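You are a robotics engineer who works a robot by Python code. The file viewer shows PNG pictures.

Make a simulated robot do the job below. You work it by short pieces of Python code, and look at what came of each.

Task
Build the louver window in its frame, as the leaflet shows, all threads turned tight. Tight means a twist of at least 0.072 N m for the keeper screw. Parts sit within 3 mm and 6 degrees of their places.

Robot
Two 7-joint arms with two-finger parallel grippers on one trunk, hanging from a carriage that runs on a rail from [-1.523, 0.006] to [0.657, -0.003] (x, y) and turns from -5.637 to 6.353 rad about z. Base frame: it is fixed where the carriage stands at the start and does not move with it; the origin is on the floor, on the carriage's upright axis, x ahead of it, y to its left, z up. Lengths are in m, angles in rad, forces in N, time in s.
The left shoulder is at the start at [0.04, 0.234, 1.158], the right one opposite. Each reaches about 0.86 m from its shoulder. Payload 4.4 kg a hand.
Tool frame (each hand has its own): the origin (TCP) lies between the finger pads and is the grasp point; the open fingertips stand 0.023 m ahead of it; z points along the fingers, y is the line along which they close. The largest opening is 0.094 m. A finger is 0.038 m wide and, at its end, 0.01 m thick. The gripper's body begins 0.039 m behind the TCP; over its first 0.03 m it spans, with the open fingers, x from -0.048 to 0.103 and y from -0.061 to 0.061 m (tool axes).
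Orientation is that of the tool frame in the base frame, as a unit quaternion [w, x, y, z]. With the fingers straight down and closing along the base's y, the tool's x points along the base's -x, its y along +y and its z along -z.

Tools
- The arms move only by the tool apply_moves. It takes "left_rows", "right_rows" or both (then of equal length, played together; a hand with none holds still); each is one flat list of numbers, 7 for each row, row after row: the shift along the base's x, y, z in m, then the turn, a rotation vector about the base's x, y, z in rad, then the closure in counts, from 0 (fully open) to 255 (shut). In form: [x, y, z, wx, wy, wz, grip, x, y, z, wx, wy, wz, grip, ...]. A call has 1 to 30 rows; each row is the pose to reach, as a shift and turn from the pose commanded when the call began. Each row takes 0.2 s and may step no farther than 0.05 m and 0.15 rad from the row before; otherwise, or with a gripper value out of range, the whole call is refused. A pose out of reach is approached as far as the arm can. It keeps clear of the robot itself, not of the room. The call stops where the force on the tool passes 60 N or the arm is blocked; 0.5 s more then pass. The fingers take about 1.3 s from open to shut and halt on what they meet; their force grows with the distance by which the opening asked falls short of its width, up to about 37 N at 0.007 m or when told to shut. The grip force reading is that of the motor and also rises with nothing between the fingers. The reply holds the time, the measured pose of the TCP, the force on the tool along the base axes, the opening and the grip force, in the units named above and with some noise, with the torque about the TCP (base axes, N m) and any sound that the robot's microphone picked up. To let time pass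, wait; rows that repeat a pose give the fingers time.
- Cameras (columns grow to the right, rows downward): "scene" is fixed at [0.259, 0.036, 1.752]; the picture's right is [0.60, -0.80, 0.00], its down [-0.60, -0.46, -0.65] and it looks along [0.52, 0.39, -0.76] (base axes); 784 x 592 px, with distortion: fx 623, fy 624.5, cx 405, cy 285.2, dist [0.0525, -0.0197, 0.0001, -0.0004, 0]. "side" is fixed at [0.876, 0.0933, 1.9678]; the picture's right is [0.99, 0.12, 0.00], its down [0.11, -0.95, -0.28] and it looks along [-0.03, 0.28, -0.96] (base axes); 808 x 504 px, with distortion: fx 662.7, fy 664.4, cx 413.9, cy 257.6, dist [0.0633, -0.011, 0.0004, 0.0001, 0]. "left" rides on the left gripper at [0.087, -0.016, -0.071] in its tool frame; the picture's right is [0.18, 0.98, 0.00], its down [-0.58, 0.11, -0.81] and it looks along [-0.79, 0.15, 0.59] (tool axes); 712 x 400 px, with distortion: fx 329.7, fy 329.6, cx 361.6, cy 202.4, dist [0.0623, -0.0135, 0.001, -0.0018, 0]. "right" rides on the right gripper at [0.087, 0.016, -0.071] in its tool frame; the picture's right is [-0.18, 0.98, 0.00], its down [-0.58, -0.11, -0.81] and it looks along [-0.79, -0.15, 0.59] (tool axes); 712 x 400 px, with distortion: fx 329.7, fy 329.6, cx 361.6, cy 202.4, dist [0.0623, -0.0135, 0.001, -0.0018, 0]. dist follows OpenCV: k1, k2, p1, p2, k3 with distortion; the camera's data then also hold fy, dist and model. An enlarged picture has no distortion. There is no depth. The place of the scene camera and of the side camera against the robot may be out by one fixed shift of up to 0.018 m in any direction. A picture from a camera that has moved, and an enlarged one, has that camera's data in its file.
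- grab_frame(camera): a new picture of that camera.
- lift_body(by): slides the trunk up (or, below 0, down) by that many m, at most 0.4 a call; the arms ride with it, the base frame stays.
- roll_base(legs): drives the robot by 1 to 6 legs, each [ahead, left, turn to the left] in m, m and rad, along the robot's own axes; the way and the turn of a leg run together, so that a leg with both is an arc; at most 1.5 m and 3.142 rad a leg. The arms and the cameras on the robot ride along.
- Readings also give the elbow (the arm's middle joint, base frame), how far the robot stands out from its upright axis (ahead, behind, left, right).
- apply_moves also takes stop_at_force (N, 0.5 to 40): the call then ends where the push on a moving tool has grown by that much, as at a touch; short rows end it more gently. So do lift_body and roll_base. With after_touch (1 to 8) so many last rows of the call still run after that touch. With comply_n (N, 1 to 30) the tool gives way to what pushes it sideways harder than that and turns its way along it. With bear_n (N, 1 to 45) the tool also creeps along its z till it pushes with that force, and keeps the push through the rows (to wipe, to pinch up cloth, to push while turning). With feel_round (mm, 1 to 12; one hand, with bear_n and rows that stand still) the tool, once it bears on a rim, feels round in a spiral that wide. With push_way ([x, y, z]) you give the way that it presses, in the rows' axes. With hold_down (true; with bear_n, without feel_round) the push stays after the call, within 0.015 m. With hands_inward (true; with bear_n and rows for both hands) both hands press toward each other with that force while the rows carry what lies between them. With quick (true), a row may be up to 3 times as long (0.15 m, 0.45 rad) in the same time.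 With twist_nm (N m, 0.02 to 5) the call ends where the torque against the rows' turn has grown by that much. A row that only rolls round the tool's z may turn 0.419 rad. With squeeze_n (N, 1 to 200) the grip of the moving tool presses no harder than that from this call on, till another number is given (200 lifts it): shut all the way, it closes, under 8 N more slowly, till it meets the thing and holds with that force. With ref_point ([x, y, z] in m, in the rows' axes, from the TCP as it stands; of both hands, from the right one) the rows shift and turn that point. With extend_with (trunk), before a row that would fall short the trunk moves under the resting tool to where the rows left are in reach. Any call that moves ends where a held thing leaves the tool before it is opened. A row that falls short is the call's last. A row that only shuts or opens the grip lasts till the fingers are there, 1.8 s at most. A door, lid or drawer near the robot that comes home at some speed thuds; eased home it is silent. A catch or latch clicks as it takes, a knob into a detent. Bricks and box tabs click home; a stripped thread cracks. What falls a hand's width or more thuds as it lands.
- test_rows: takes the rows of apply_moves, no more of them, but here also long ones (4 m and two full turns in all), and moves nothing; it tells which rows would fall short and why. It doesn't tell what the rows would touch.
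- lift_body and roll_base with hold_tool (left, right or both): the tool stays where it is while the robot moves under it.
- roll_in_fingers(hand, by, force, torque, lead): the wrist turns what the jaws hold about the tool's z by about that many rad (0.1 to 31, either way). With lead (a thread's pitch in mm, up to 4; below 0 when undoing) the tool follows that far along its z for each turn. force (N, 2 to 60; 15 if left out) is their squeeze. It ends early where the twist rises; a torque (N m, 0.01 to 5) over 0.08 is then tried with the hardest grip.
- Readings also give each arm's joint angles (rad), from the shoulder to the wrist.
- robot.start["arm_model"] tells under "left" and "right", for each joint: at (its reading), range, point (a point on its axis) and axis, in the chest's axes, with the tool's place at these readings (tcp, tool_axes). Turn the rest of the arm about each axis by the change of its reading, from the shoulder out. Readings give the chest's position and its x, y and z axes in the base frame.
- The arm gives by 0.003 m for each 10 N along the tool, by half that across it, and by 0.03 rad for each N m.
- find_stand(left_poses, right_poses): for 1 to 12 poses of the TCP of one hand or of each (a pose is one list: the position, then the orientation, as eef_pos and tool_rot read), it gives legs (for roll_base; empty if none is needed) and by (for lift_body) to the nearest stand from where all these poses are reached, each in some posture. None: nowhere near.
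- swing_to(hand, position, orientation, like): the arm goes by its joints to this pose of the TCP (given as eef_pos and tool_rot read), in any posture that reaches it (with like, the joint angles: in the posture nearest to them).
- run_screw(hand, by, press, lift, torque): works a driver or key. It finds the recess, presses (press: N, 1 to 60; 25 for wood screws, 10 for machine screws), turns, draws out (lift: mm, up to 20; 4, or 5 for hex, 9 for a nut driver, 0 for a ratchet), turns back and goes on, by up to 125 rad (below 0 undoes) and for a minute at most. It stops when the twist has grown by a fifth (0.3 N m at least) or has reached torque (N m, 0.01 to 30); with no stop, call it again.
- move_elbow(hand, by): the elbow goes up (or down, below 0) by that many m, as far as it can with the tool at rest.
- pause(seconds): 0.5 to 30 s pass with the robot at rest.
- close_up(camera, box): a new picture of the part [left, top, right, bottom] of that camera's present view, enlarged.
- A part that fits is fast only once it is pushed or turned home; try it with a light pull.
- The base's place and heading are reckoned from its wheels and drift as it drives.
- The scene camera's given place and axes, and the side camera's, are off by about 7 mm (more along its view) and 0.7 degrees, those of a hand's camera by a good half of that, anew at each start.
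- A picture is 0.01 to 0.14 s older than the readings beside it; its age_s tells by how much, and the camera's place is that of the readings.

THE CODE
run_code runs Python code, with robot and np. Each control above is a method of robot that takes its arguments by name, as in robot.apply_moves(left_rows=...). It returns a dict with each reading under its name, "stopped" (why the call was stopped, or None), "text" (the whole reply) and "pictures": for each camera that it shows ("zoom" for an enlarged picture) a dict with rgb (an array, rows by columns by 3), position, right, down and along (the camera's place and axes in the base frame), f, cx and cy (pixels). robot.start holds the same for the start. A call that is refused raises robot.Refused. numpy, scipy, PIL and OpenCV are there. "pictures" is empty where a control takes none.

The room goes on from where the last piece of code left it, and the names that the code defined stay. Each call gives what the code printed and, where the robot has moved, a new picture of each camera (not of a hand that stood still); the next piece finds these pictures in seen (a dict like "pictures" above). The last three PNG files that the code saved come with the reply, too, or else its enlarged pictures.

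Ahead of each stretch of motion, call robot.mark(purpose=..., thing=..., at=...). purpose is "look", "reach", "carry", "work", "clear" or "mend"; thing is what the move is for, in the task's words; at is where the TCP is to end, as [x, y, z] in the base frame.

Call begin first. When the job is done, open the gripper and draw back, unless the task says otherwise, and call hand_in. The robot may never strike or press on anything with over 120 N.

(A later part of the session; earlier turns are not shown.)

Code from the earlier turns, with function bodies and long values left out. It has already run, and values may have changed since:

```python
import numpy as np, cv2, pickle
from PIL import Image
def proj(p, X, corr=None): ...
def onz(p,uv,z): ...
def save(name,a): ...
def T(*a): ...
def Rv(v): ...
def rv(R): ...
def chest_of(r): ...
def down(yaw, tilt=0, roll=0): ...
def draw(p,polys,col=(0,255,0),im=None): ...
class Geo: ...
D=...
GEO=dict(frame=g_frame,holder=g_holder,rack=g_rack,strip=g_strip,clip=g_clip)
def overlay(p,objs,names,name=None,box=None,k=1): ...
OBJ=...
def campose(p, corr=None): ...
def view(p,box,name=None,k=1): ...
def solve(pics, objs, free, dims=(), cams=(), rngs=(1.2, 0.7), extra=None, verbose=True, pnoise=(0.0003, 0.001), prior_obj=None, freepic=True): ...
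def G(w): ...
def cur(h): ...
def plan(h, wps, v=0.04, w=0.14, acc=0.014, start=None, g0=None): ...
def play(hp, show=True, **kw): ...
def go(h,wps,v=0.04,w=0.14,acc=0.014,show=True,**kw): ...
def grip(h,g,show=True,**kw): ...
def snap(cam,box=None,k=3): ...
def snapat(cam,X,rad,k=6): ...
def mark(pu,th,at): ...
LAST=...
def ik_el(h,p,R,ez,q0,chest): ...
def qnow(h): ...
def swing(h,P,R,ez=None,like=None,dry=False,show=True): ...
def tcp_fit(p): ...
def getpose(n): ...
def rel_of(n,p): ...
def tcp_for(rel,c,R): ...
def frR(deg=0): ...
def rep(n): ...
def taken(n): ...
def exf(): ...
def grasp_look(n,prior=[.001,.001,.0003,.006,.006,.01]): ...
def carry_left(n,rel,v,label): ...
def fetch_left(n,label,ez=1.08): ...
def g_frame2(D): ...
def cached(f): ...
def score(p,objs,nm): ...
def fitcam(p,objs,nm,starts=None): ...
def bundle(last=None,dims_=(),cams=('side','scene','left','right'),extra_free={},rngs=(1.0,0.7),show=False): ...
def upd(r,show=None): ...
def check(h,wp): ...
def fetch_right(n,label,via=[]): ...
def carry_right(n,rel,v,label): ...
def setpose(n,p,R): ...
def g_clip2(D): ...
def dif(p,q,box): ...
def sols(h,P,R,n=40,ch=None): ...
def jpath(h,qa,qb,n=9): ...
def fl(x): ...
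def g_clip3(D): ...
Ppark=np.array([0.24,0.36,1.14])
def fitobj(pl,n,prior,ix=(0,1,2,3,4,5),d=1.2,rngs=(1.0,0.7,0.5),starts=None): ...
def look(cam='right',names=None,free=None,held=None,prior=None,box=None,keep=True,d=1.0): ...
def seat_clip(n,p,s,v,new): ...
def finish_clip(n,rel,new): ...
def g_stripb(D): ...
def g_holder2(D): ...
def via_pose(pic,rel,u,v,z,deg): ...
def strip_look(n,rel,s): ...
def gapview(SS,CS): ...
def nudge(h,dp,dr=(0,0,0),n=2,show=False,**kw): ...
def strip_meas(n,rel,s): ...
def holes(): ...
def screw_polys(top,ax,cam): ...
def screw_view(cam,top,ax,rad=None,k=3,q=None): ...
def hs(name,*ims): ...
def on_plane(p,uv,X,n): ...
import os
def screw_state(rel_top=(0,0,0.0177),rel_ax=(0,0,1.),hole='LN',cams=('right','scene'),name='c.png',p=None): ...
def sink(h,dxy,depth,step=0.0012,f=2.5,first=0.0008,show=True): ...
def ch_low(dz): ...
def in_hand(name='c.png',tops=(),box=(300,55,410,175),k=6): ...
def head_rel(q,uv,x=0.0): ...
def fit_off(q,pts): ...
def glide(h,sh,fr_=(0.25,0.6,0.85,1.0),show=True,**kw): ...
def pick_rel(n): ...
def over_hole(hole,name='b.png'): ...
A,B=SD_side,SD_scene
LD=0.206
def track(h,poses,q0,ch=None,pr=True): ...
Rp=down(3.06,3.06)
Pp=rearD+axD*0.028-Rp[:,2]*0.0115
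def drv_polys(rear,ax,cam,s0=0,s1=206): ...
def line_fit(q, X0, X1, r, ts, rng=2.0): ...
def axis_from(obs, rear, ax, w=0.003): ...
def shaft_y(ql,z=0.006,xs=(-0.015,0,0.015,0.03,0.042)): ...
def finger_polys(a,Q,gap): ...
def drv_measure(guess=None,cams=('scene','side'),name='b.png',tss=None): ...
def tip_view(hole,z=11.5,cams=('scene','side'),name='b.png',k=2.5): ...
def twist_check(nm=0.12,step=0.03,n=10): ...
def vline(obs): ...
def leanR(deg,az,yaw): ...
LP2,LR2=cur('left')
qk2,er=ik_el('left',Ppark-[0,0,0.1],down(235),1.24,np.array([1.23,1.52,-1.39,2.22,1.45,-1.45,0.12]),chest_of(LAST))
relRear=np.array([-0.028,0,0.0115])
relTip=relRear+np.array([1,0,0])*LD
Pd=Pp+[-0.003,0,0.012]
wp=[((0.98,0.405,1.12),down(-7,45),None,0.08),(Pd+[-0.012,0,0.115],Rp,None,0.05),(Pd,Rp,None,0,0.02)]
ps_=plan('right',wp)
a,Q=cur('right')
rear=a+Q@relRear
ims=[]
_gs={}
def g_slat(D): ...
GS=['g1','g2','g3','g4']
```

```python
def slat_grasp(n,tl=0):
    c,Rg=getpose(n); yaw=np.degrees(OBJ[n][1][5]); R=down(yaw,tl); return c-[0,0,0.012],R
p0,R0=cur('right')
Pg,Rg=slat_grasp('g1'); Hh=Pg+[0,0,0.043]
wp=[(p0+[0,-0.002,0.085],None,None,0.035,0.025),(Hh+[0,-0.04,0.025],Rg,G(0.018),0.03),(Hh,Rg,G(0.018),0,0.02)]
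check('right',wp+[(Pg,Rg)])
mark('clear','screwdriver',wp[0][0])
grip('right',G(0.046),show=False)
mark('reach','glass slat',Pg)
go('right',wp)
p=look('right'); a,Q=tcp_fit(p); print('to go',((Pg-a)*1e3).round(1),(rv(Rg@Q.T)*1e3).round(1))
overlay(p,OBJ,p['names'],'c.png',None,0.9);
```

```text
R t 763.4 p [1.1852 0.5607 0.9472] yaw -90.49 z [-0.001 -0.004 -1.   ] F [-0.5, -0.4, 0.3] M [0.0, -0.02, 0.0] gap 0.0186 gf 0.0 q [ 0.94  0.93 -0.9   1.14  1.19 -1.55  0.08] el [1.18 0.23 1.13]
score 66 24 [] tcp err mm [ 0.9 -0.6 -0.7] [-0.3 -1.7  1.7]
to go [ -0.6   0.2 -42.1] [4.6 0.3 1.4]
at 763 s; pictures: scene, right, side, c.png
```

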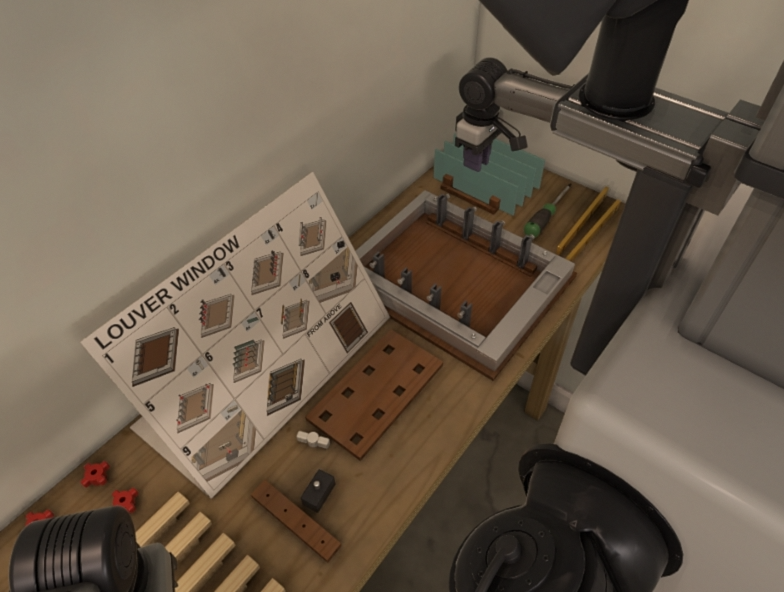

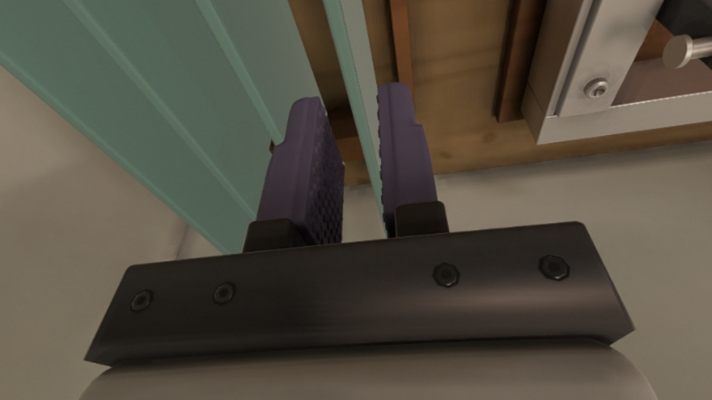

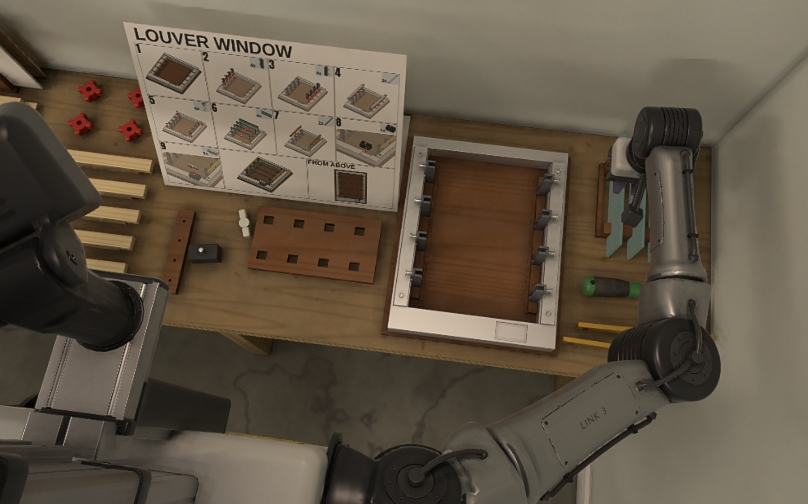

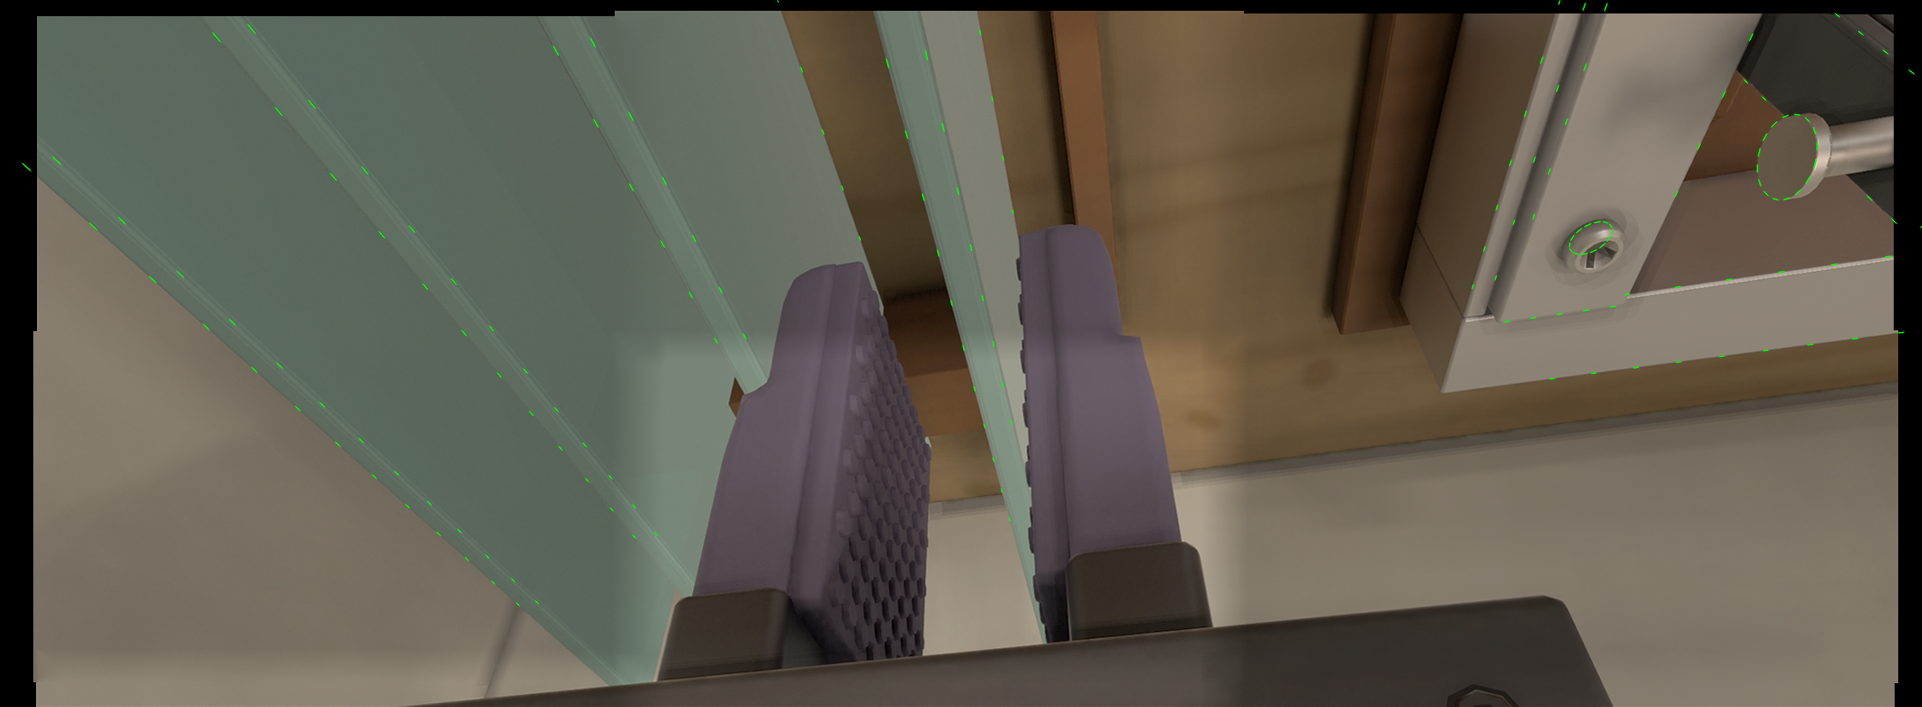

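```python
def slat_target(i):
    l,Rl_=getpose('L%d'%i); r_,Rr=getpose('R%d'%i); d=r_-l; yaw=np.arctan2(d[1],d[0]); c=(l+r_)/2
    return c,Rv([0,0,yaw])
def slat_pick(n,sh):
    glide('right',sh,fr_=(0.15,0.42,0.7,0.9,1.0))
    p=look('right'); rel=rel_of(n,p); print('rel',(rel[0]*1e3).round(1),(rv(rel[1]@np.diag([1,-1,-1.]))*1e3).round(1))
    assert abs(rel[0][1])<0.002
    grip('right',255,squeeze_n=30)
    assert 0.002<LAST['right_finger_gap']<0.006
    # the pads set the slat's plane
    c,Q=rel; c=c.copy(); c[1]=0; x=Q[:,0].copy(); x[1]=0; x/=np.linalg.norm(x); y=np.array([0,np.sign(Q[1,1]),0.]); return (c,np.stack([x,y,np.cross(x,y)],1))
def slat_carry(n,rel,i,hov=7.0):
    c,Rt=slat_target(i); top=c+[0,0,(D['gh']+0.7+hov)*1e-3]; P,R=tcp_for(rel,top,Rt); p0,R0=cur('right')
    up=np.array([0,0,1.]); zc=P[2]+0.018
    wp=[(np.r_[p0[:2],p0[2]+0.045],None,None,0,0.018),(np.r_[p0[:2],zc],None,None,0.03),(np.array([min(p0[0]-0.05,1.15),p0[1]*0.85+P[1]*0.15,zc]),Rv([0,0,0.12])@R0,None,0.04),(np.r_[P[:2],zc],R,None,0.014),(P,R,None,0,0.008)]
    ps=plan('right',wp); check('right',wp)
    C=np.array([[a+Q@(rel[0]+rel[1]@np.array([sx*D['gl'],0,-D['gh']])*1e-3) for sx in(-1,1)] for a,Q,g in ps]); print('ends: x max',C[...,0].max().round(3),'y max',C[...,1].max().round(3),'z',C[:,:,2].min(1).round(3)[::2])
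    assert C[...,0].max()<1.345 and C[...,1].max()<0.68
    mark('carry','glass slat',P-[0,0,0.078])
    play({'right':ps})
def slat_look(n,rel,i,name='b.png'):
    p=look('right',held=(n,rel)); c0,R0=getpose(n); x0=OBJ[n][1].copy()
    pts=np.array([c0+R0@np.array([sx*110,0,z])*1e-3 for sx in(-1,1) for z in(5,-115)])
    qs=[snapat(c,pts,6) for c in('side','scene')]
    for q in qs: q['there']=set(OBJ)
    sc=fitobj(qs,n,[0.001,0.0007,0.001,0.004,0.004,0.004],(0,1,2,3,4,5),d=0.7); print('fit',sc[:3],'moved',((OBJ[n][1]-x0)*1e3).round(1))
    c,R=getpose(n); out=[]
    for s,cl in((-1,'L%d'%i),(1,'R%d'%i)):
        k,Rk=getpose(cl); sgn=s*np.sign(R[0,0]); e=c+R@np.array([sgn*D['gl'],0,-D['gh']])*1e-3; e0=c0+R0@np.array([sgn*D['gl'],0,-D['gh']])*1e-3
        w=k+Rk@np.array([D['cb'],0,0])*1e-3; d=(e-w)@frR()*1e3; out.append(d); print(cl,'end minus channel back (u,v,z)',d.round(2),' by hand',((e0-w)@frR()*1e3).round(2))
    ims=[]
    for q in qs:
        for cl in('L%d'%i,'R%d'%i):
            u=proj(q,getpose(cl)[0]+[0,0,0.006]); b=[u[0]-70,u[1]-80,u[0]+70,u[1]+70]; v=view(q,b,None,3.2); overlay(q,OBJ,[n,cl],'t.png',b,3.2); ims.append(np.vstack([np.array(Image.open('t.png')),v['rgb']]))
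    hs(name,*ims); os.remove('t.png'); return p,qs,out
relG=slat_pick('g1',Pg-a)
slat_carry('g1',relG,4)
p,qs,out=slat_look('g1',relG,4)
```

```text
R t 764.8 p [1.1862 0.5604 0.9043] yaw -90.49 z [-0.001 -0.004 -1.   ] F [0.3, 0.3, 0.2] M [0.0, 0.0, 0.01] gap 0.0186 gf 0.0 q [ 0.9   0.9  -0.91  1.07  1.17 -1.47  0.05] el [1.17 0.24 1.11]
score 40 20 [] tcp err mm [-0.8 -1.   0.5] [-0.1 -4.7  1.1]
rel [ -0.9  -0.1 -11.6] [-6.5 -3.5 -2. ]
R t 766.0 p [1.1862 0.5606 0.9043] yaw -90.49 z [ 0.     0.003 -1.   ] F [-0.6, -0.4, 0.5] M [0.0, 0.0, -0.04] gap 0.0047 gf 28.9 q [ 0.89  0.9  -0.91  1.08  1.17 -1.47  0.04] el [1.17 0.24 1.11]
  stopped: None {'right_mean force': [-0.21, 0.15, 0.31]}
ends: x max 1.187 y max 0.666 z [0.849 0.884 0.943 0.949 0.949 0.949 0.949 0.95  0.948 0.939]
R t 767.8 p [1.164  0.5579 1.0149] yaw -87.57 z [ 0.004  0.004 -1.   ] F [1.2, 0.2, 0.6] M [0.02, 0.01, 0.01] gap 0.0 gf 3.4 q [ 1.01  0.97 -0.88  1.29  1.22 -1.68  0.13] el [1.18 0.23 1.15]
  stopped: stopped in row 7 (right hand): the held thing left the tool {}
score 73 38 [] tcp err mm [-3.7  0.8 -2. ] [1.8 4.  1.1]
fit [np.float64(6.3), np.float64(6.0), np.float64(5.8)] moved [ 0.1 -0.7  0.3  0.7  0.2 -0.8]
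L4 end minus channel back (u,v,z) [301.17 106.95  25.22]  by hand [300.98 107.59  24.82]
R4 end minus channel back (u,v,z) [ 101.54 -100.58   23.06]  by hand [101.52 -99.93  22.81]
at 768 s; pictures: scene, right, side, b.png
```

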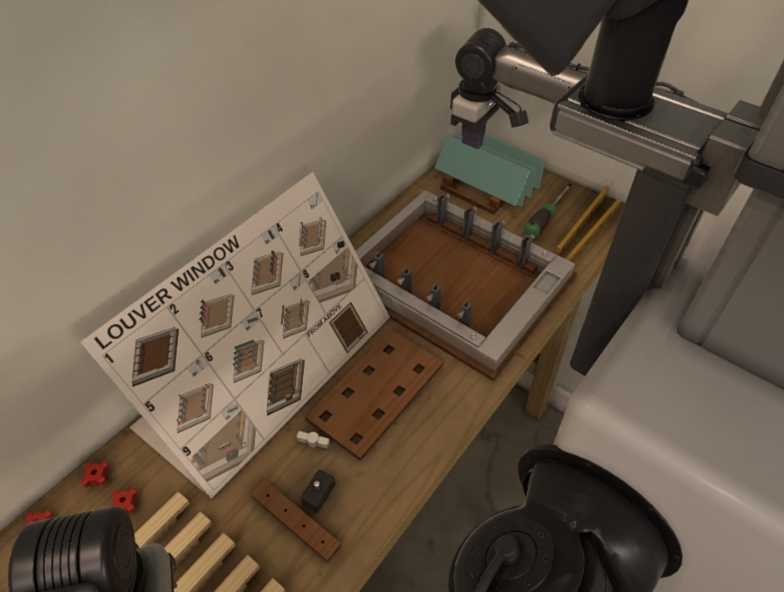

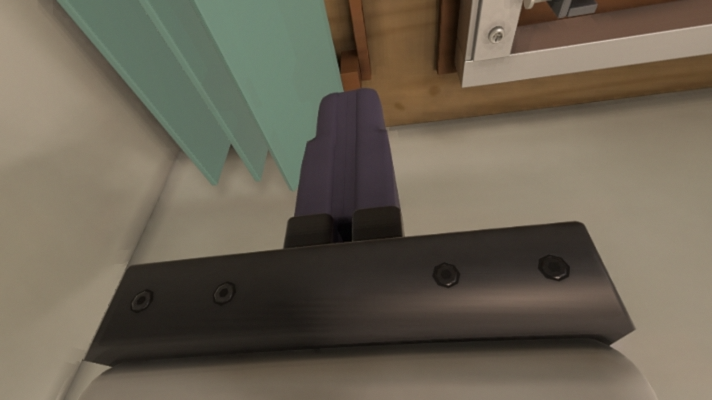

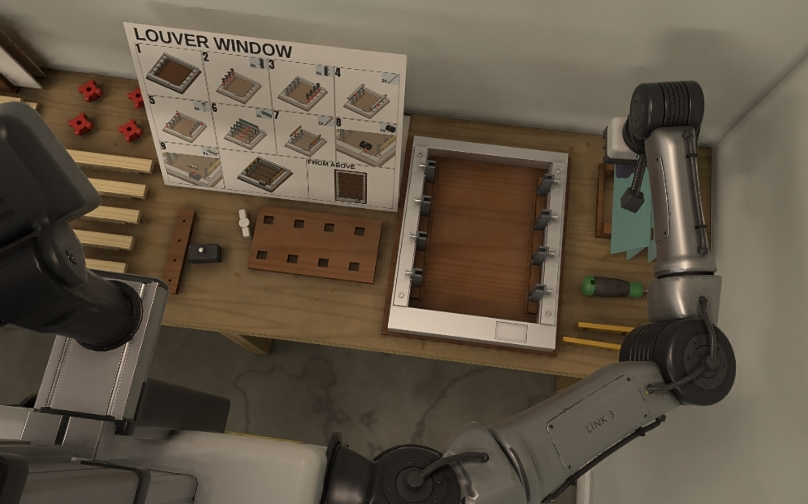

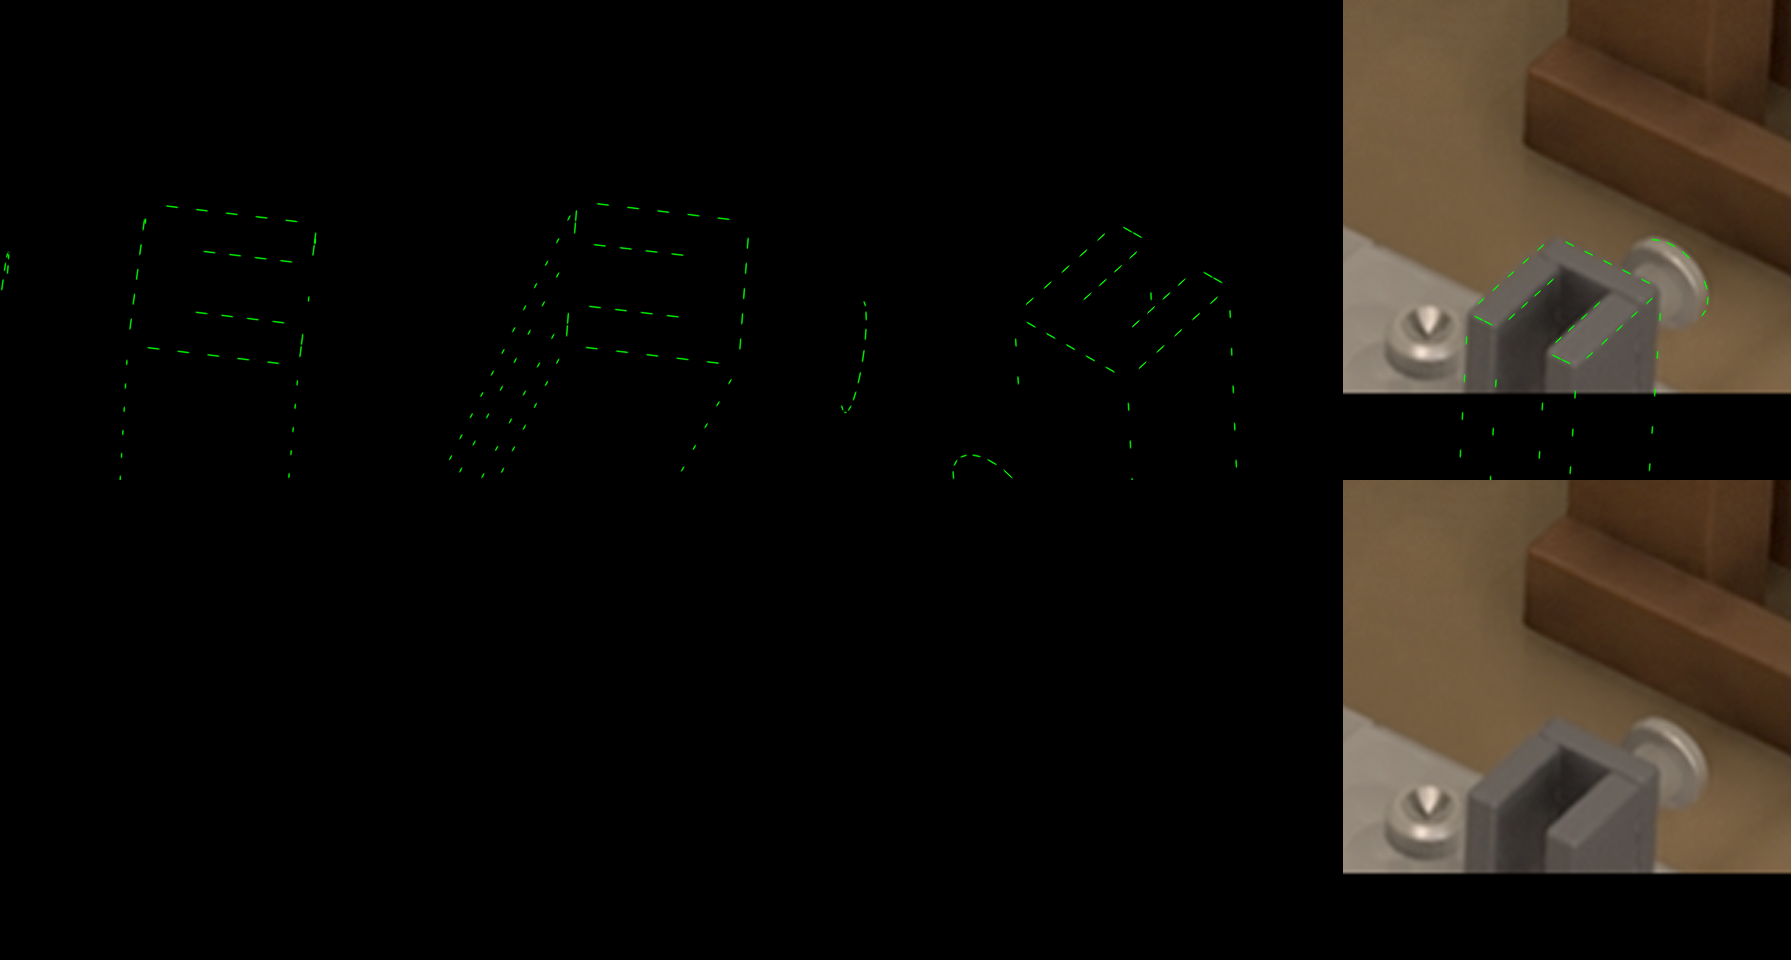

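```python
print(LAST['text'])
A2=snap('side',[570,120,730,300],6); B2=snap('scene',[420,115,580,235],6)
save('a.png',view(A2,[0,0,960,1080],None,1.2)['rgb']); save('b.png',view(B2,[0,0,960,720],None,1.5)['rgb'])
R2=snap('right',[0,0,480,262],4); save('c.png',R2['rgb'])
```

```text
time_s: 767.8
left_eef_pos: [0.2427, 0.3604, 1.0394]
left_tool_rot: [0.001, -0.462, 0.887, 0.0]
left_force: [0.5, 0.0, -0.3]
left_ft_torque: [0.0, 0.01, 0.03]
left_finger_gap: 0.0222
left_gripper_force: 0.0
left_joint angles: [1.011, 1.517, -1.168, 2.224, 1.45, -1.463, 0.115]
left_elbow: [0.0502, 0.0991, 1.2402]
right_eef_pos: [1.164, 0.5579, 1.0149]
right_tool_rot: [-0.003, 0.722, -0.692, 0.0]
right_force: [1.2, 0.2, 0.6]
right_ft_torque: [0.02, 0.01, 0.01]
right_finger_gap: 0.0
right_gripper_force: 3.4
right_joint angles: [1.011, 0.972, -0.88, 1.293, 1.216, -1.677, 0.129]
right_elbow: [1.1846, 0.2328, 1.1505]
right joints allow a turn about the tool's z of: [3.142, -3.142]
trunk travel left (down, up): [-0.473, 0.297]
robot x, y, heading: [0.6509, -0.0039, 1.55]
stands out: [0.62, 0.094, 0.677, 0.609]
chest position: [0.6545, -0.003, 1.256]
chest axes: [[0.0205, 0.9998, -0.0002], [-0.9998, 0.0205, -0.0012], [-0.0012, 0.0003, 1.0]]
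stopped in row 7 (right hand): the held thing left the tool; the commanded pose is now the measured one
at 768 s; pictures: a.png, b.png, c.png
```

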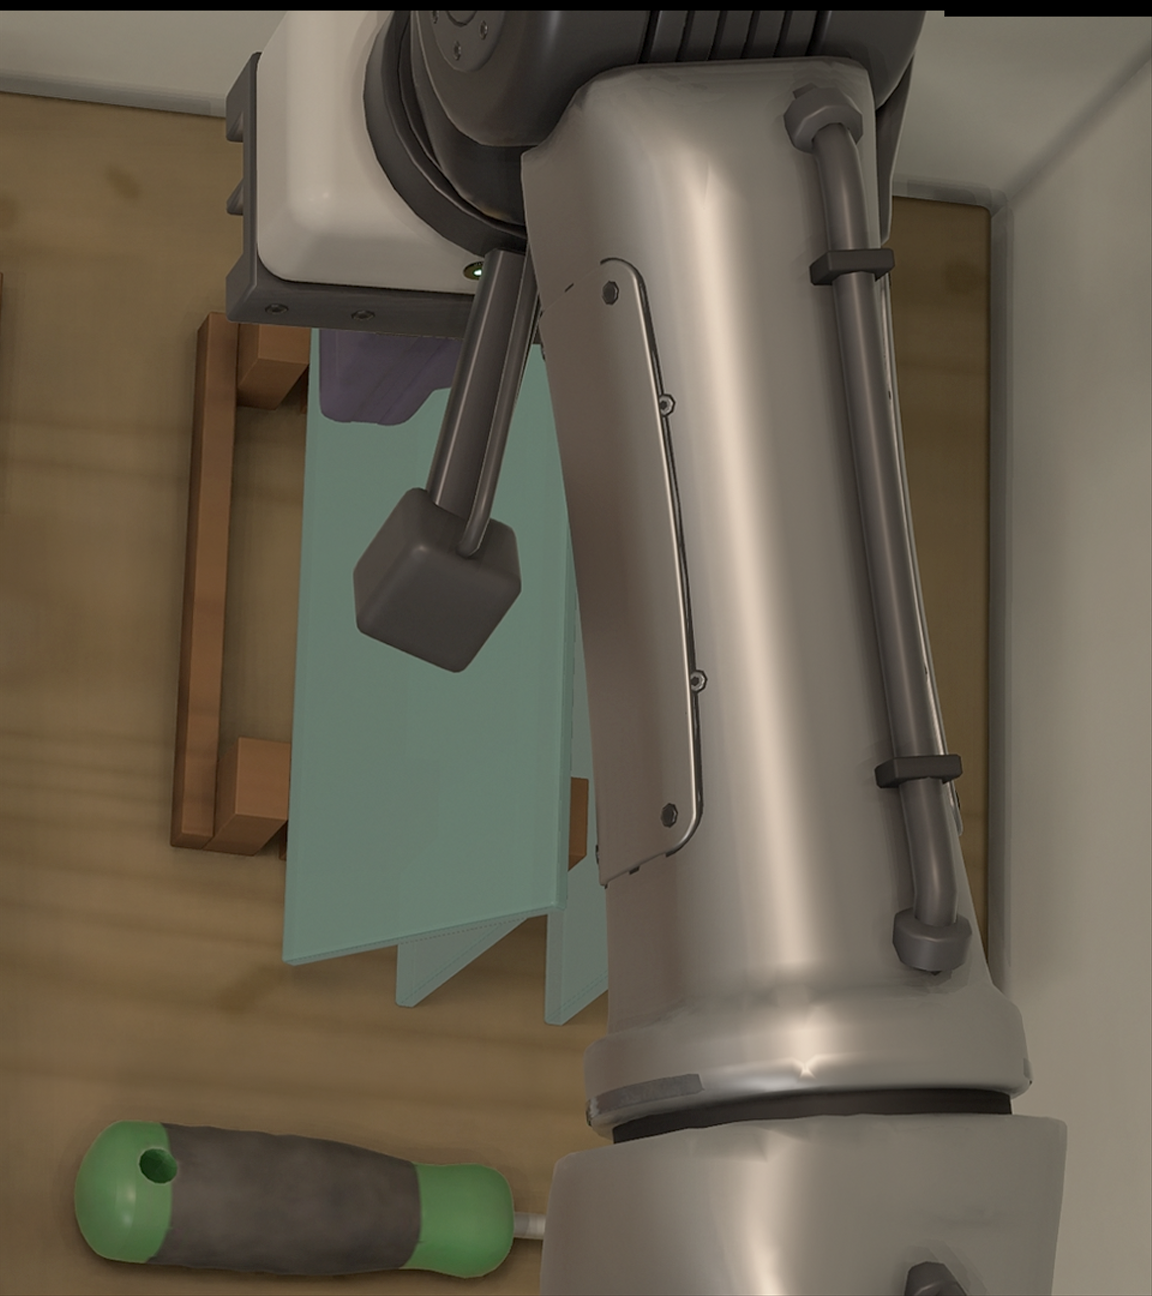

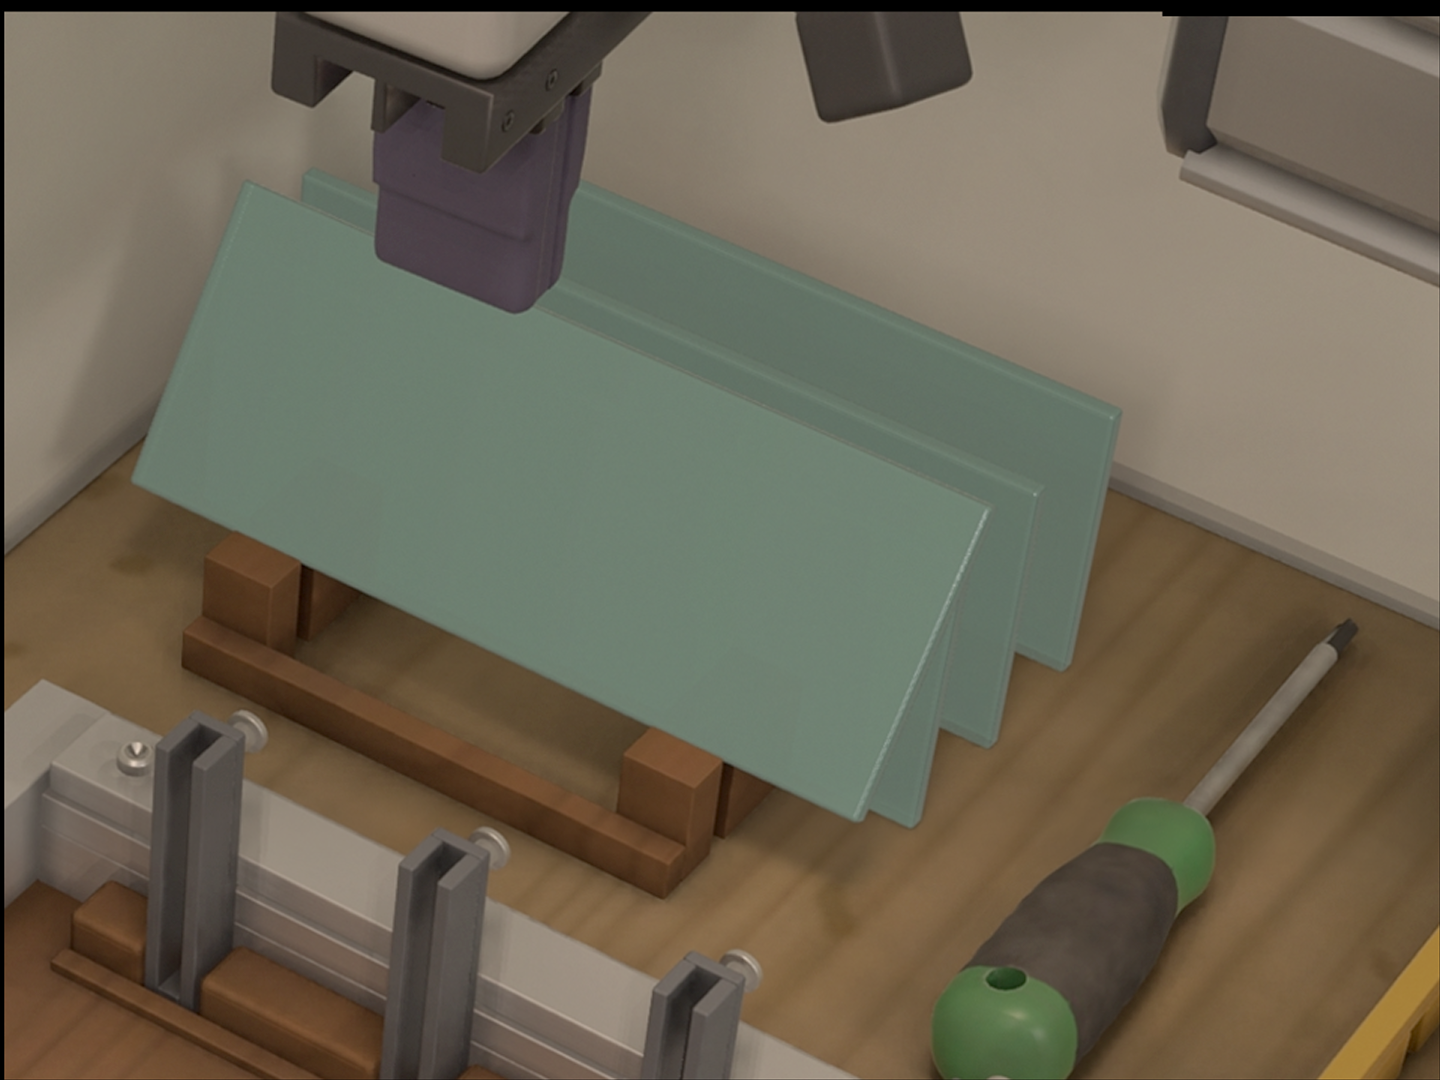

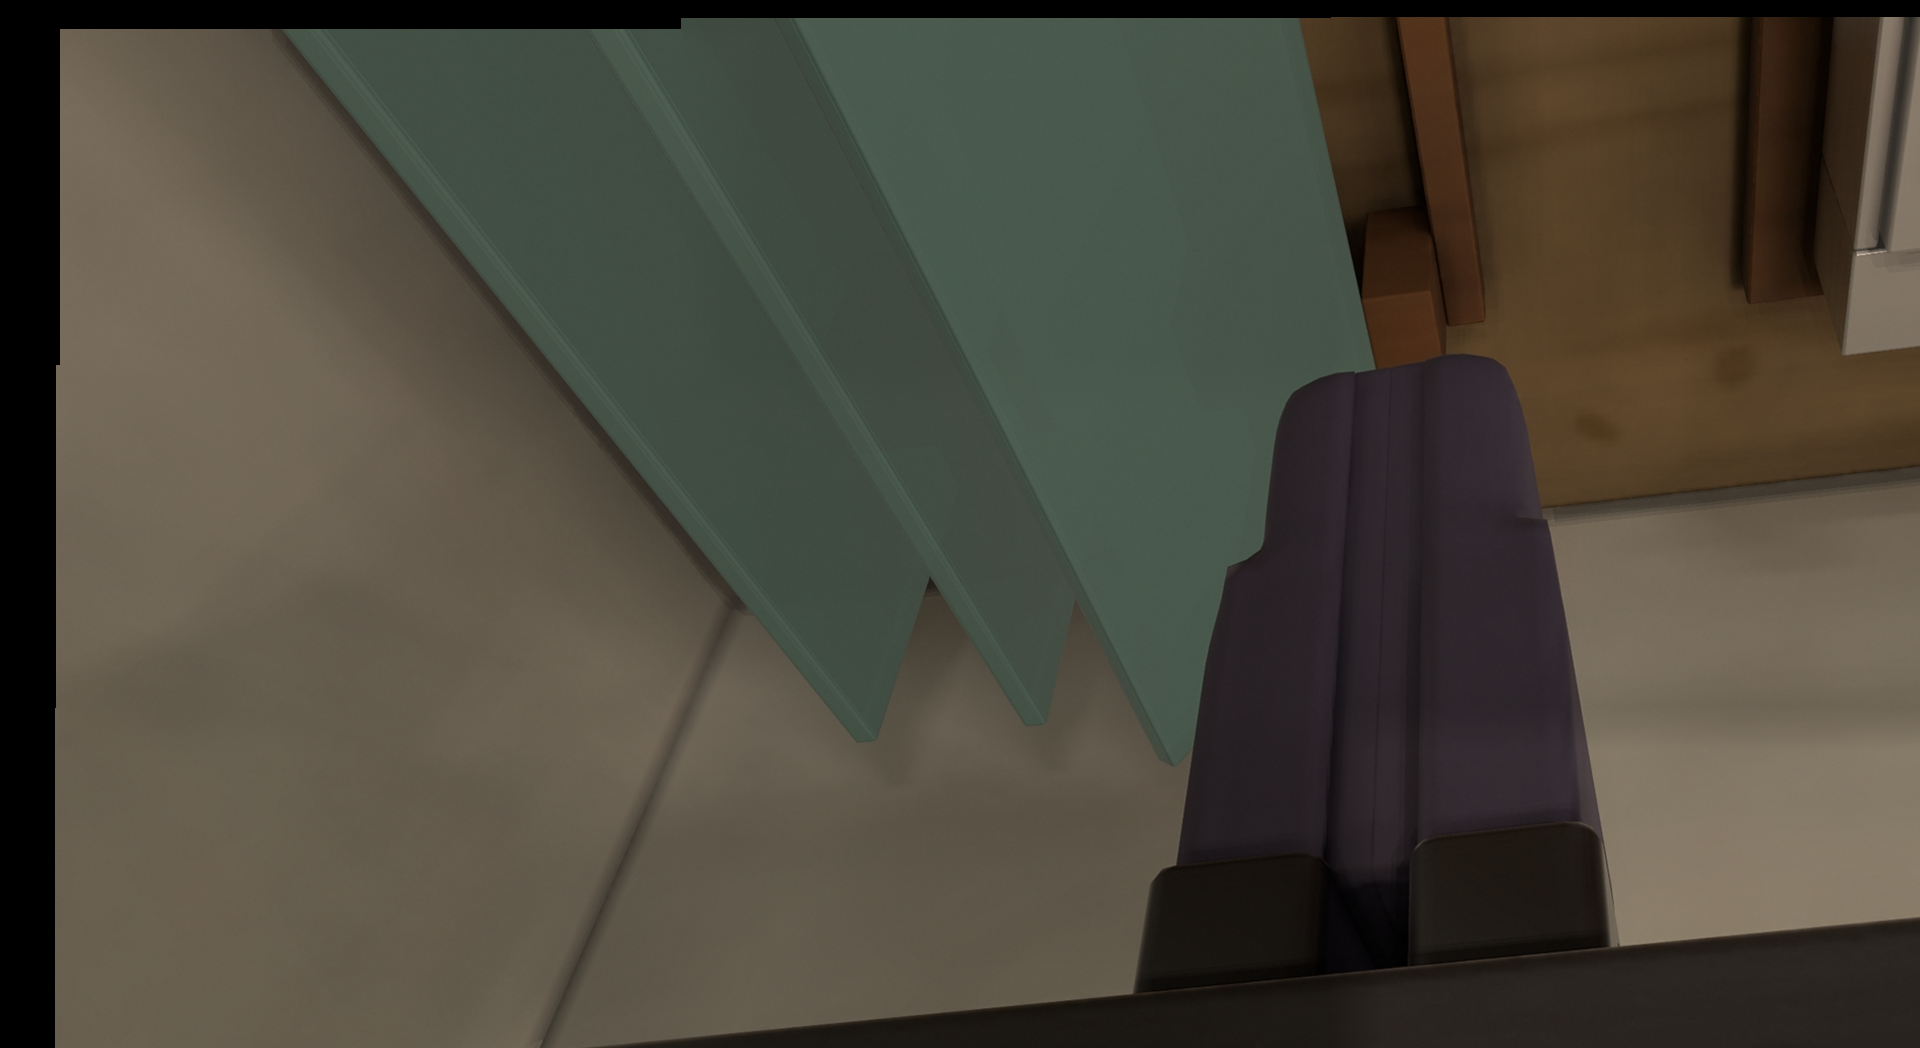

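```python
nt=T(A2,(563/1.2,907/1.2),B2,(990/1.5,510/1.5)); nb=T(A2,(285/1.2,960/1.2),B2,(854/1.5,818/1.5)); print(nt,nb)
th=np.arctan2(nt[0][0]-nb[0][0],nt[0][2]-nb[0][2]); print(np.degrees(th),np.linalg.norm(nt[0]-nb[0]))
yaw0=-1.5762
Rs_=Rv([0,th,0])@Rv([0,0,yaw0]); setpose('g1',nt[0]+np.array([0.001,0.1036,-0.001]),Rs_)
for q in(A2,B2): q['there']=set(OBJ)
print(fitobj([A2,B2],'g1',[0.002,0.002,0.002,0.01,0.04,0.01],(0,1,2,3,4,5),d=1.2)[:4])
c,Rg1=getpose('g1'); print(c,Rg1.round(4))
for sx in(-1,1):
    print([ (c+Rg1@np.array([sx*D['gl'],sy*D['gt'],z])*1e-3).round(4) for z in(0,-D['gh']) for sy in(-1,1)])
overlay(A2,OBJ,['g1','g2','g3','g4'],'a.png',[130,230,560,880],1.6); overlay(B2,OBJ,['g1','g2','g3','g4'],'b.png',[50,90,780,620],1.8)
print('slot',T(A2,(291/1.2,742/1.2),B2,(668/1.5,730/1.5)), onz(B2,(721/1.5,762/1.5),0.8705))
```

```text
(array([1.2282, 0.4553, 0.9294]), array([0.0004, 0.0004])) (array([1.1827, 0.4551, 0.8687]), array([0.0003, 0.0003]))
36.90295761115841 0.0759226838933048
[np.float64(94.9), np.float64(94.4), np.float64(93.9), np.float64(86.1)]
[1.2281 0.5581 0.9304] [[-0.0068  0.8201  0.5721]
 [-1.     -0.0071 -0.0018]
 [ 0.0026 -0.5721  0.8202]]
[array([1.227 , 0.6617, 0.9314]), array([1.2307, 0.6617, 0.9288]), array([1.1831, 0.6619, 0.8684]), array([1.1868, 0.6618, 0.8658])]
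[array([1.2256, 0.4544, 0.9319]), array([1.2293, 0.4544, 0.9293]), array([1.1816, 0.4546, 0.869 ]), array([1.1854, 0.4545, 0.8664])]
slot (array([1.1817, 0.5076, 0.8703]), array([0.002, 0.002])) [1.179  0.4894 0.8705]
at 768 s; pictures: a.png, b.png
```

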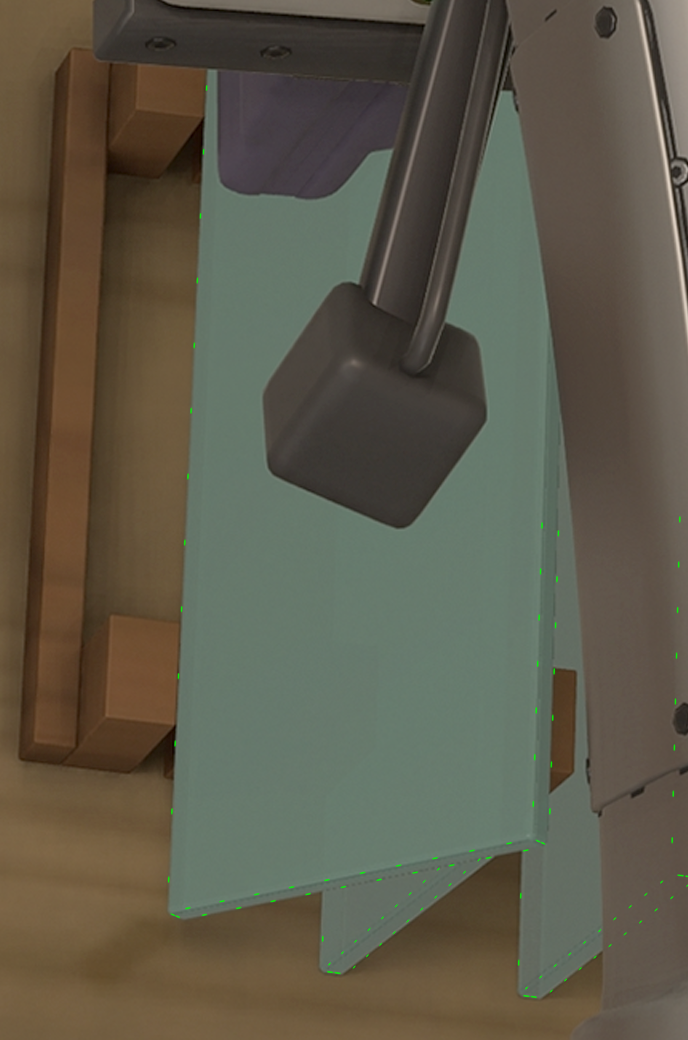

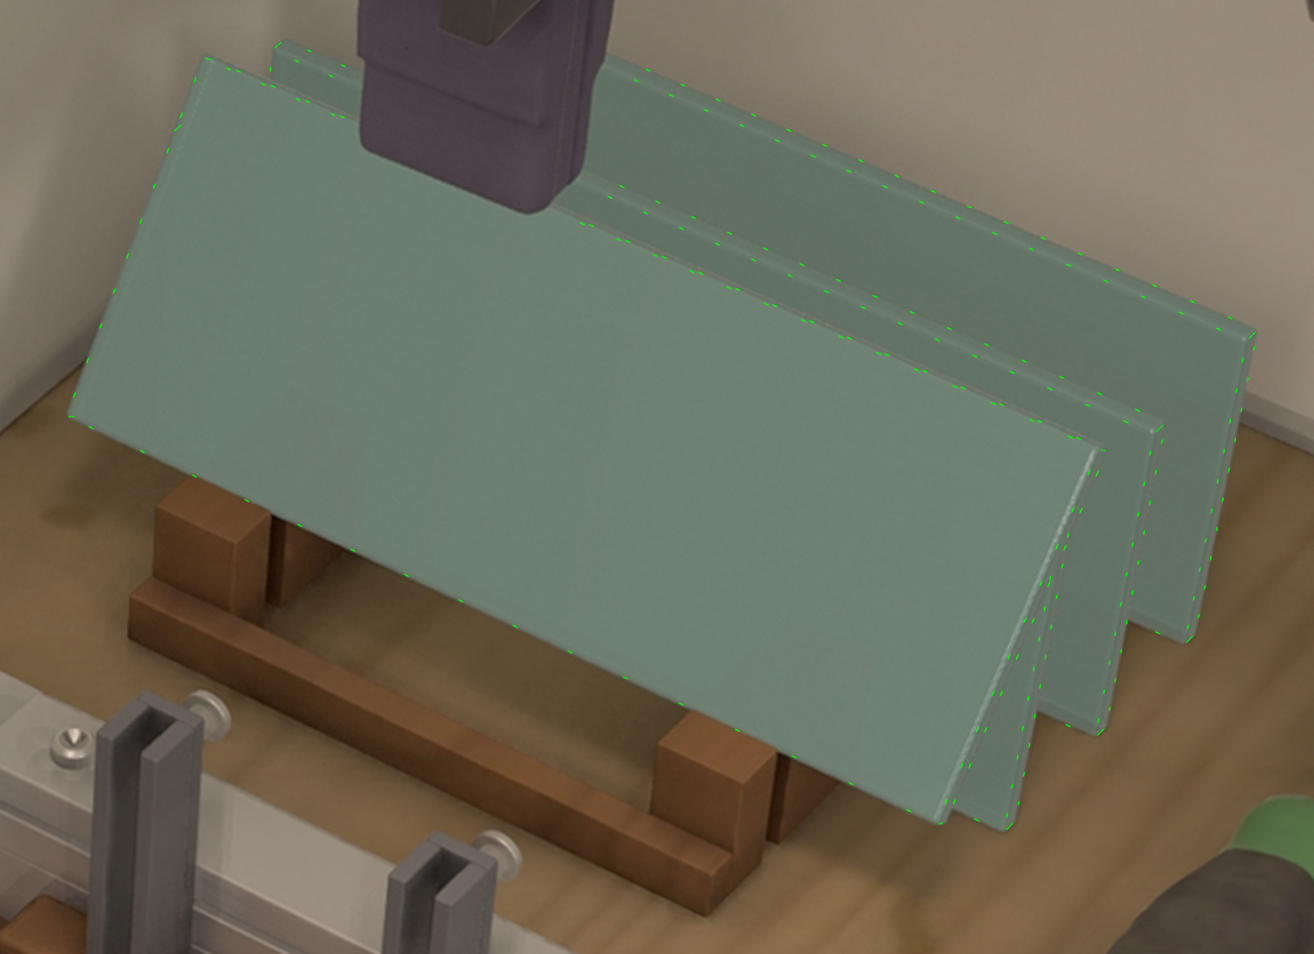

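```python
Rr=Rv([0,np.radians(15),0])@down(-90.35); print(Rr.round(3))
yc=0.5581
def tcp_of_pad(x,z,gap): return np.array([x,yc,z])-Rr[:,2]*0.023+Rr[:,1]*gap/2
Pin=tcp_of_pad(1.2315,0.9208,0.016); Hh=Pin-Rr[:,2]*0.017
wp=[(Hh+[0,0,0.025],Rr,G(0.016),0.02),(Hh,Rr,G(0.016),0,0.012)]
check('right',wp+[(Pin,Rr)])
mark('mend','glass slat',Pin)
go('right',wp)
p=look('right'); a,Q=tcp_fit(p); print('to go',((Pin-a)*1e3).round(1),(rv(Rr@Q.T)*1e3).round(1))
overlay(p,OBJ,p['names'],'c.png',None,0.9);
```

```text
[[-0.006 -0.966 -0.259]
 [-1.     0.006  0.   ]
 [ 0.002  0.259 -0.966]]
R t 770.1 p [1.2313 0.5579 0.9612] yaw -90.28 z [-0.263 -0.005 -0.965] F [0.6, 0.0, 0.0] M [-0.02, 0.01, -0.01] gap 0.0159 gf 0.1 q [ 1.    0.9  -0.8   0.82  1.37 -1.61 -0.22] el [1.17 0.25 1.14]
score 45 21 [] tcp err mm [ 0.7  0.7 -2.1] [-0.4  3.7 -2.8]
to go [ -2.3  -0.5 -14. ] [ 5.1 -8.5  1.7]
at 770 s; pictures: scene, right, side, c.png
```

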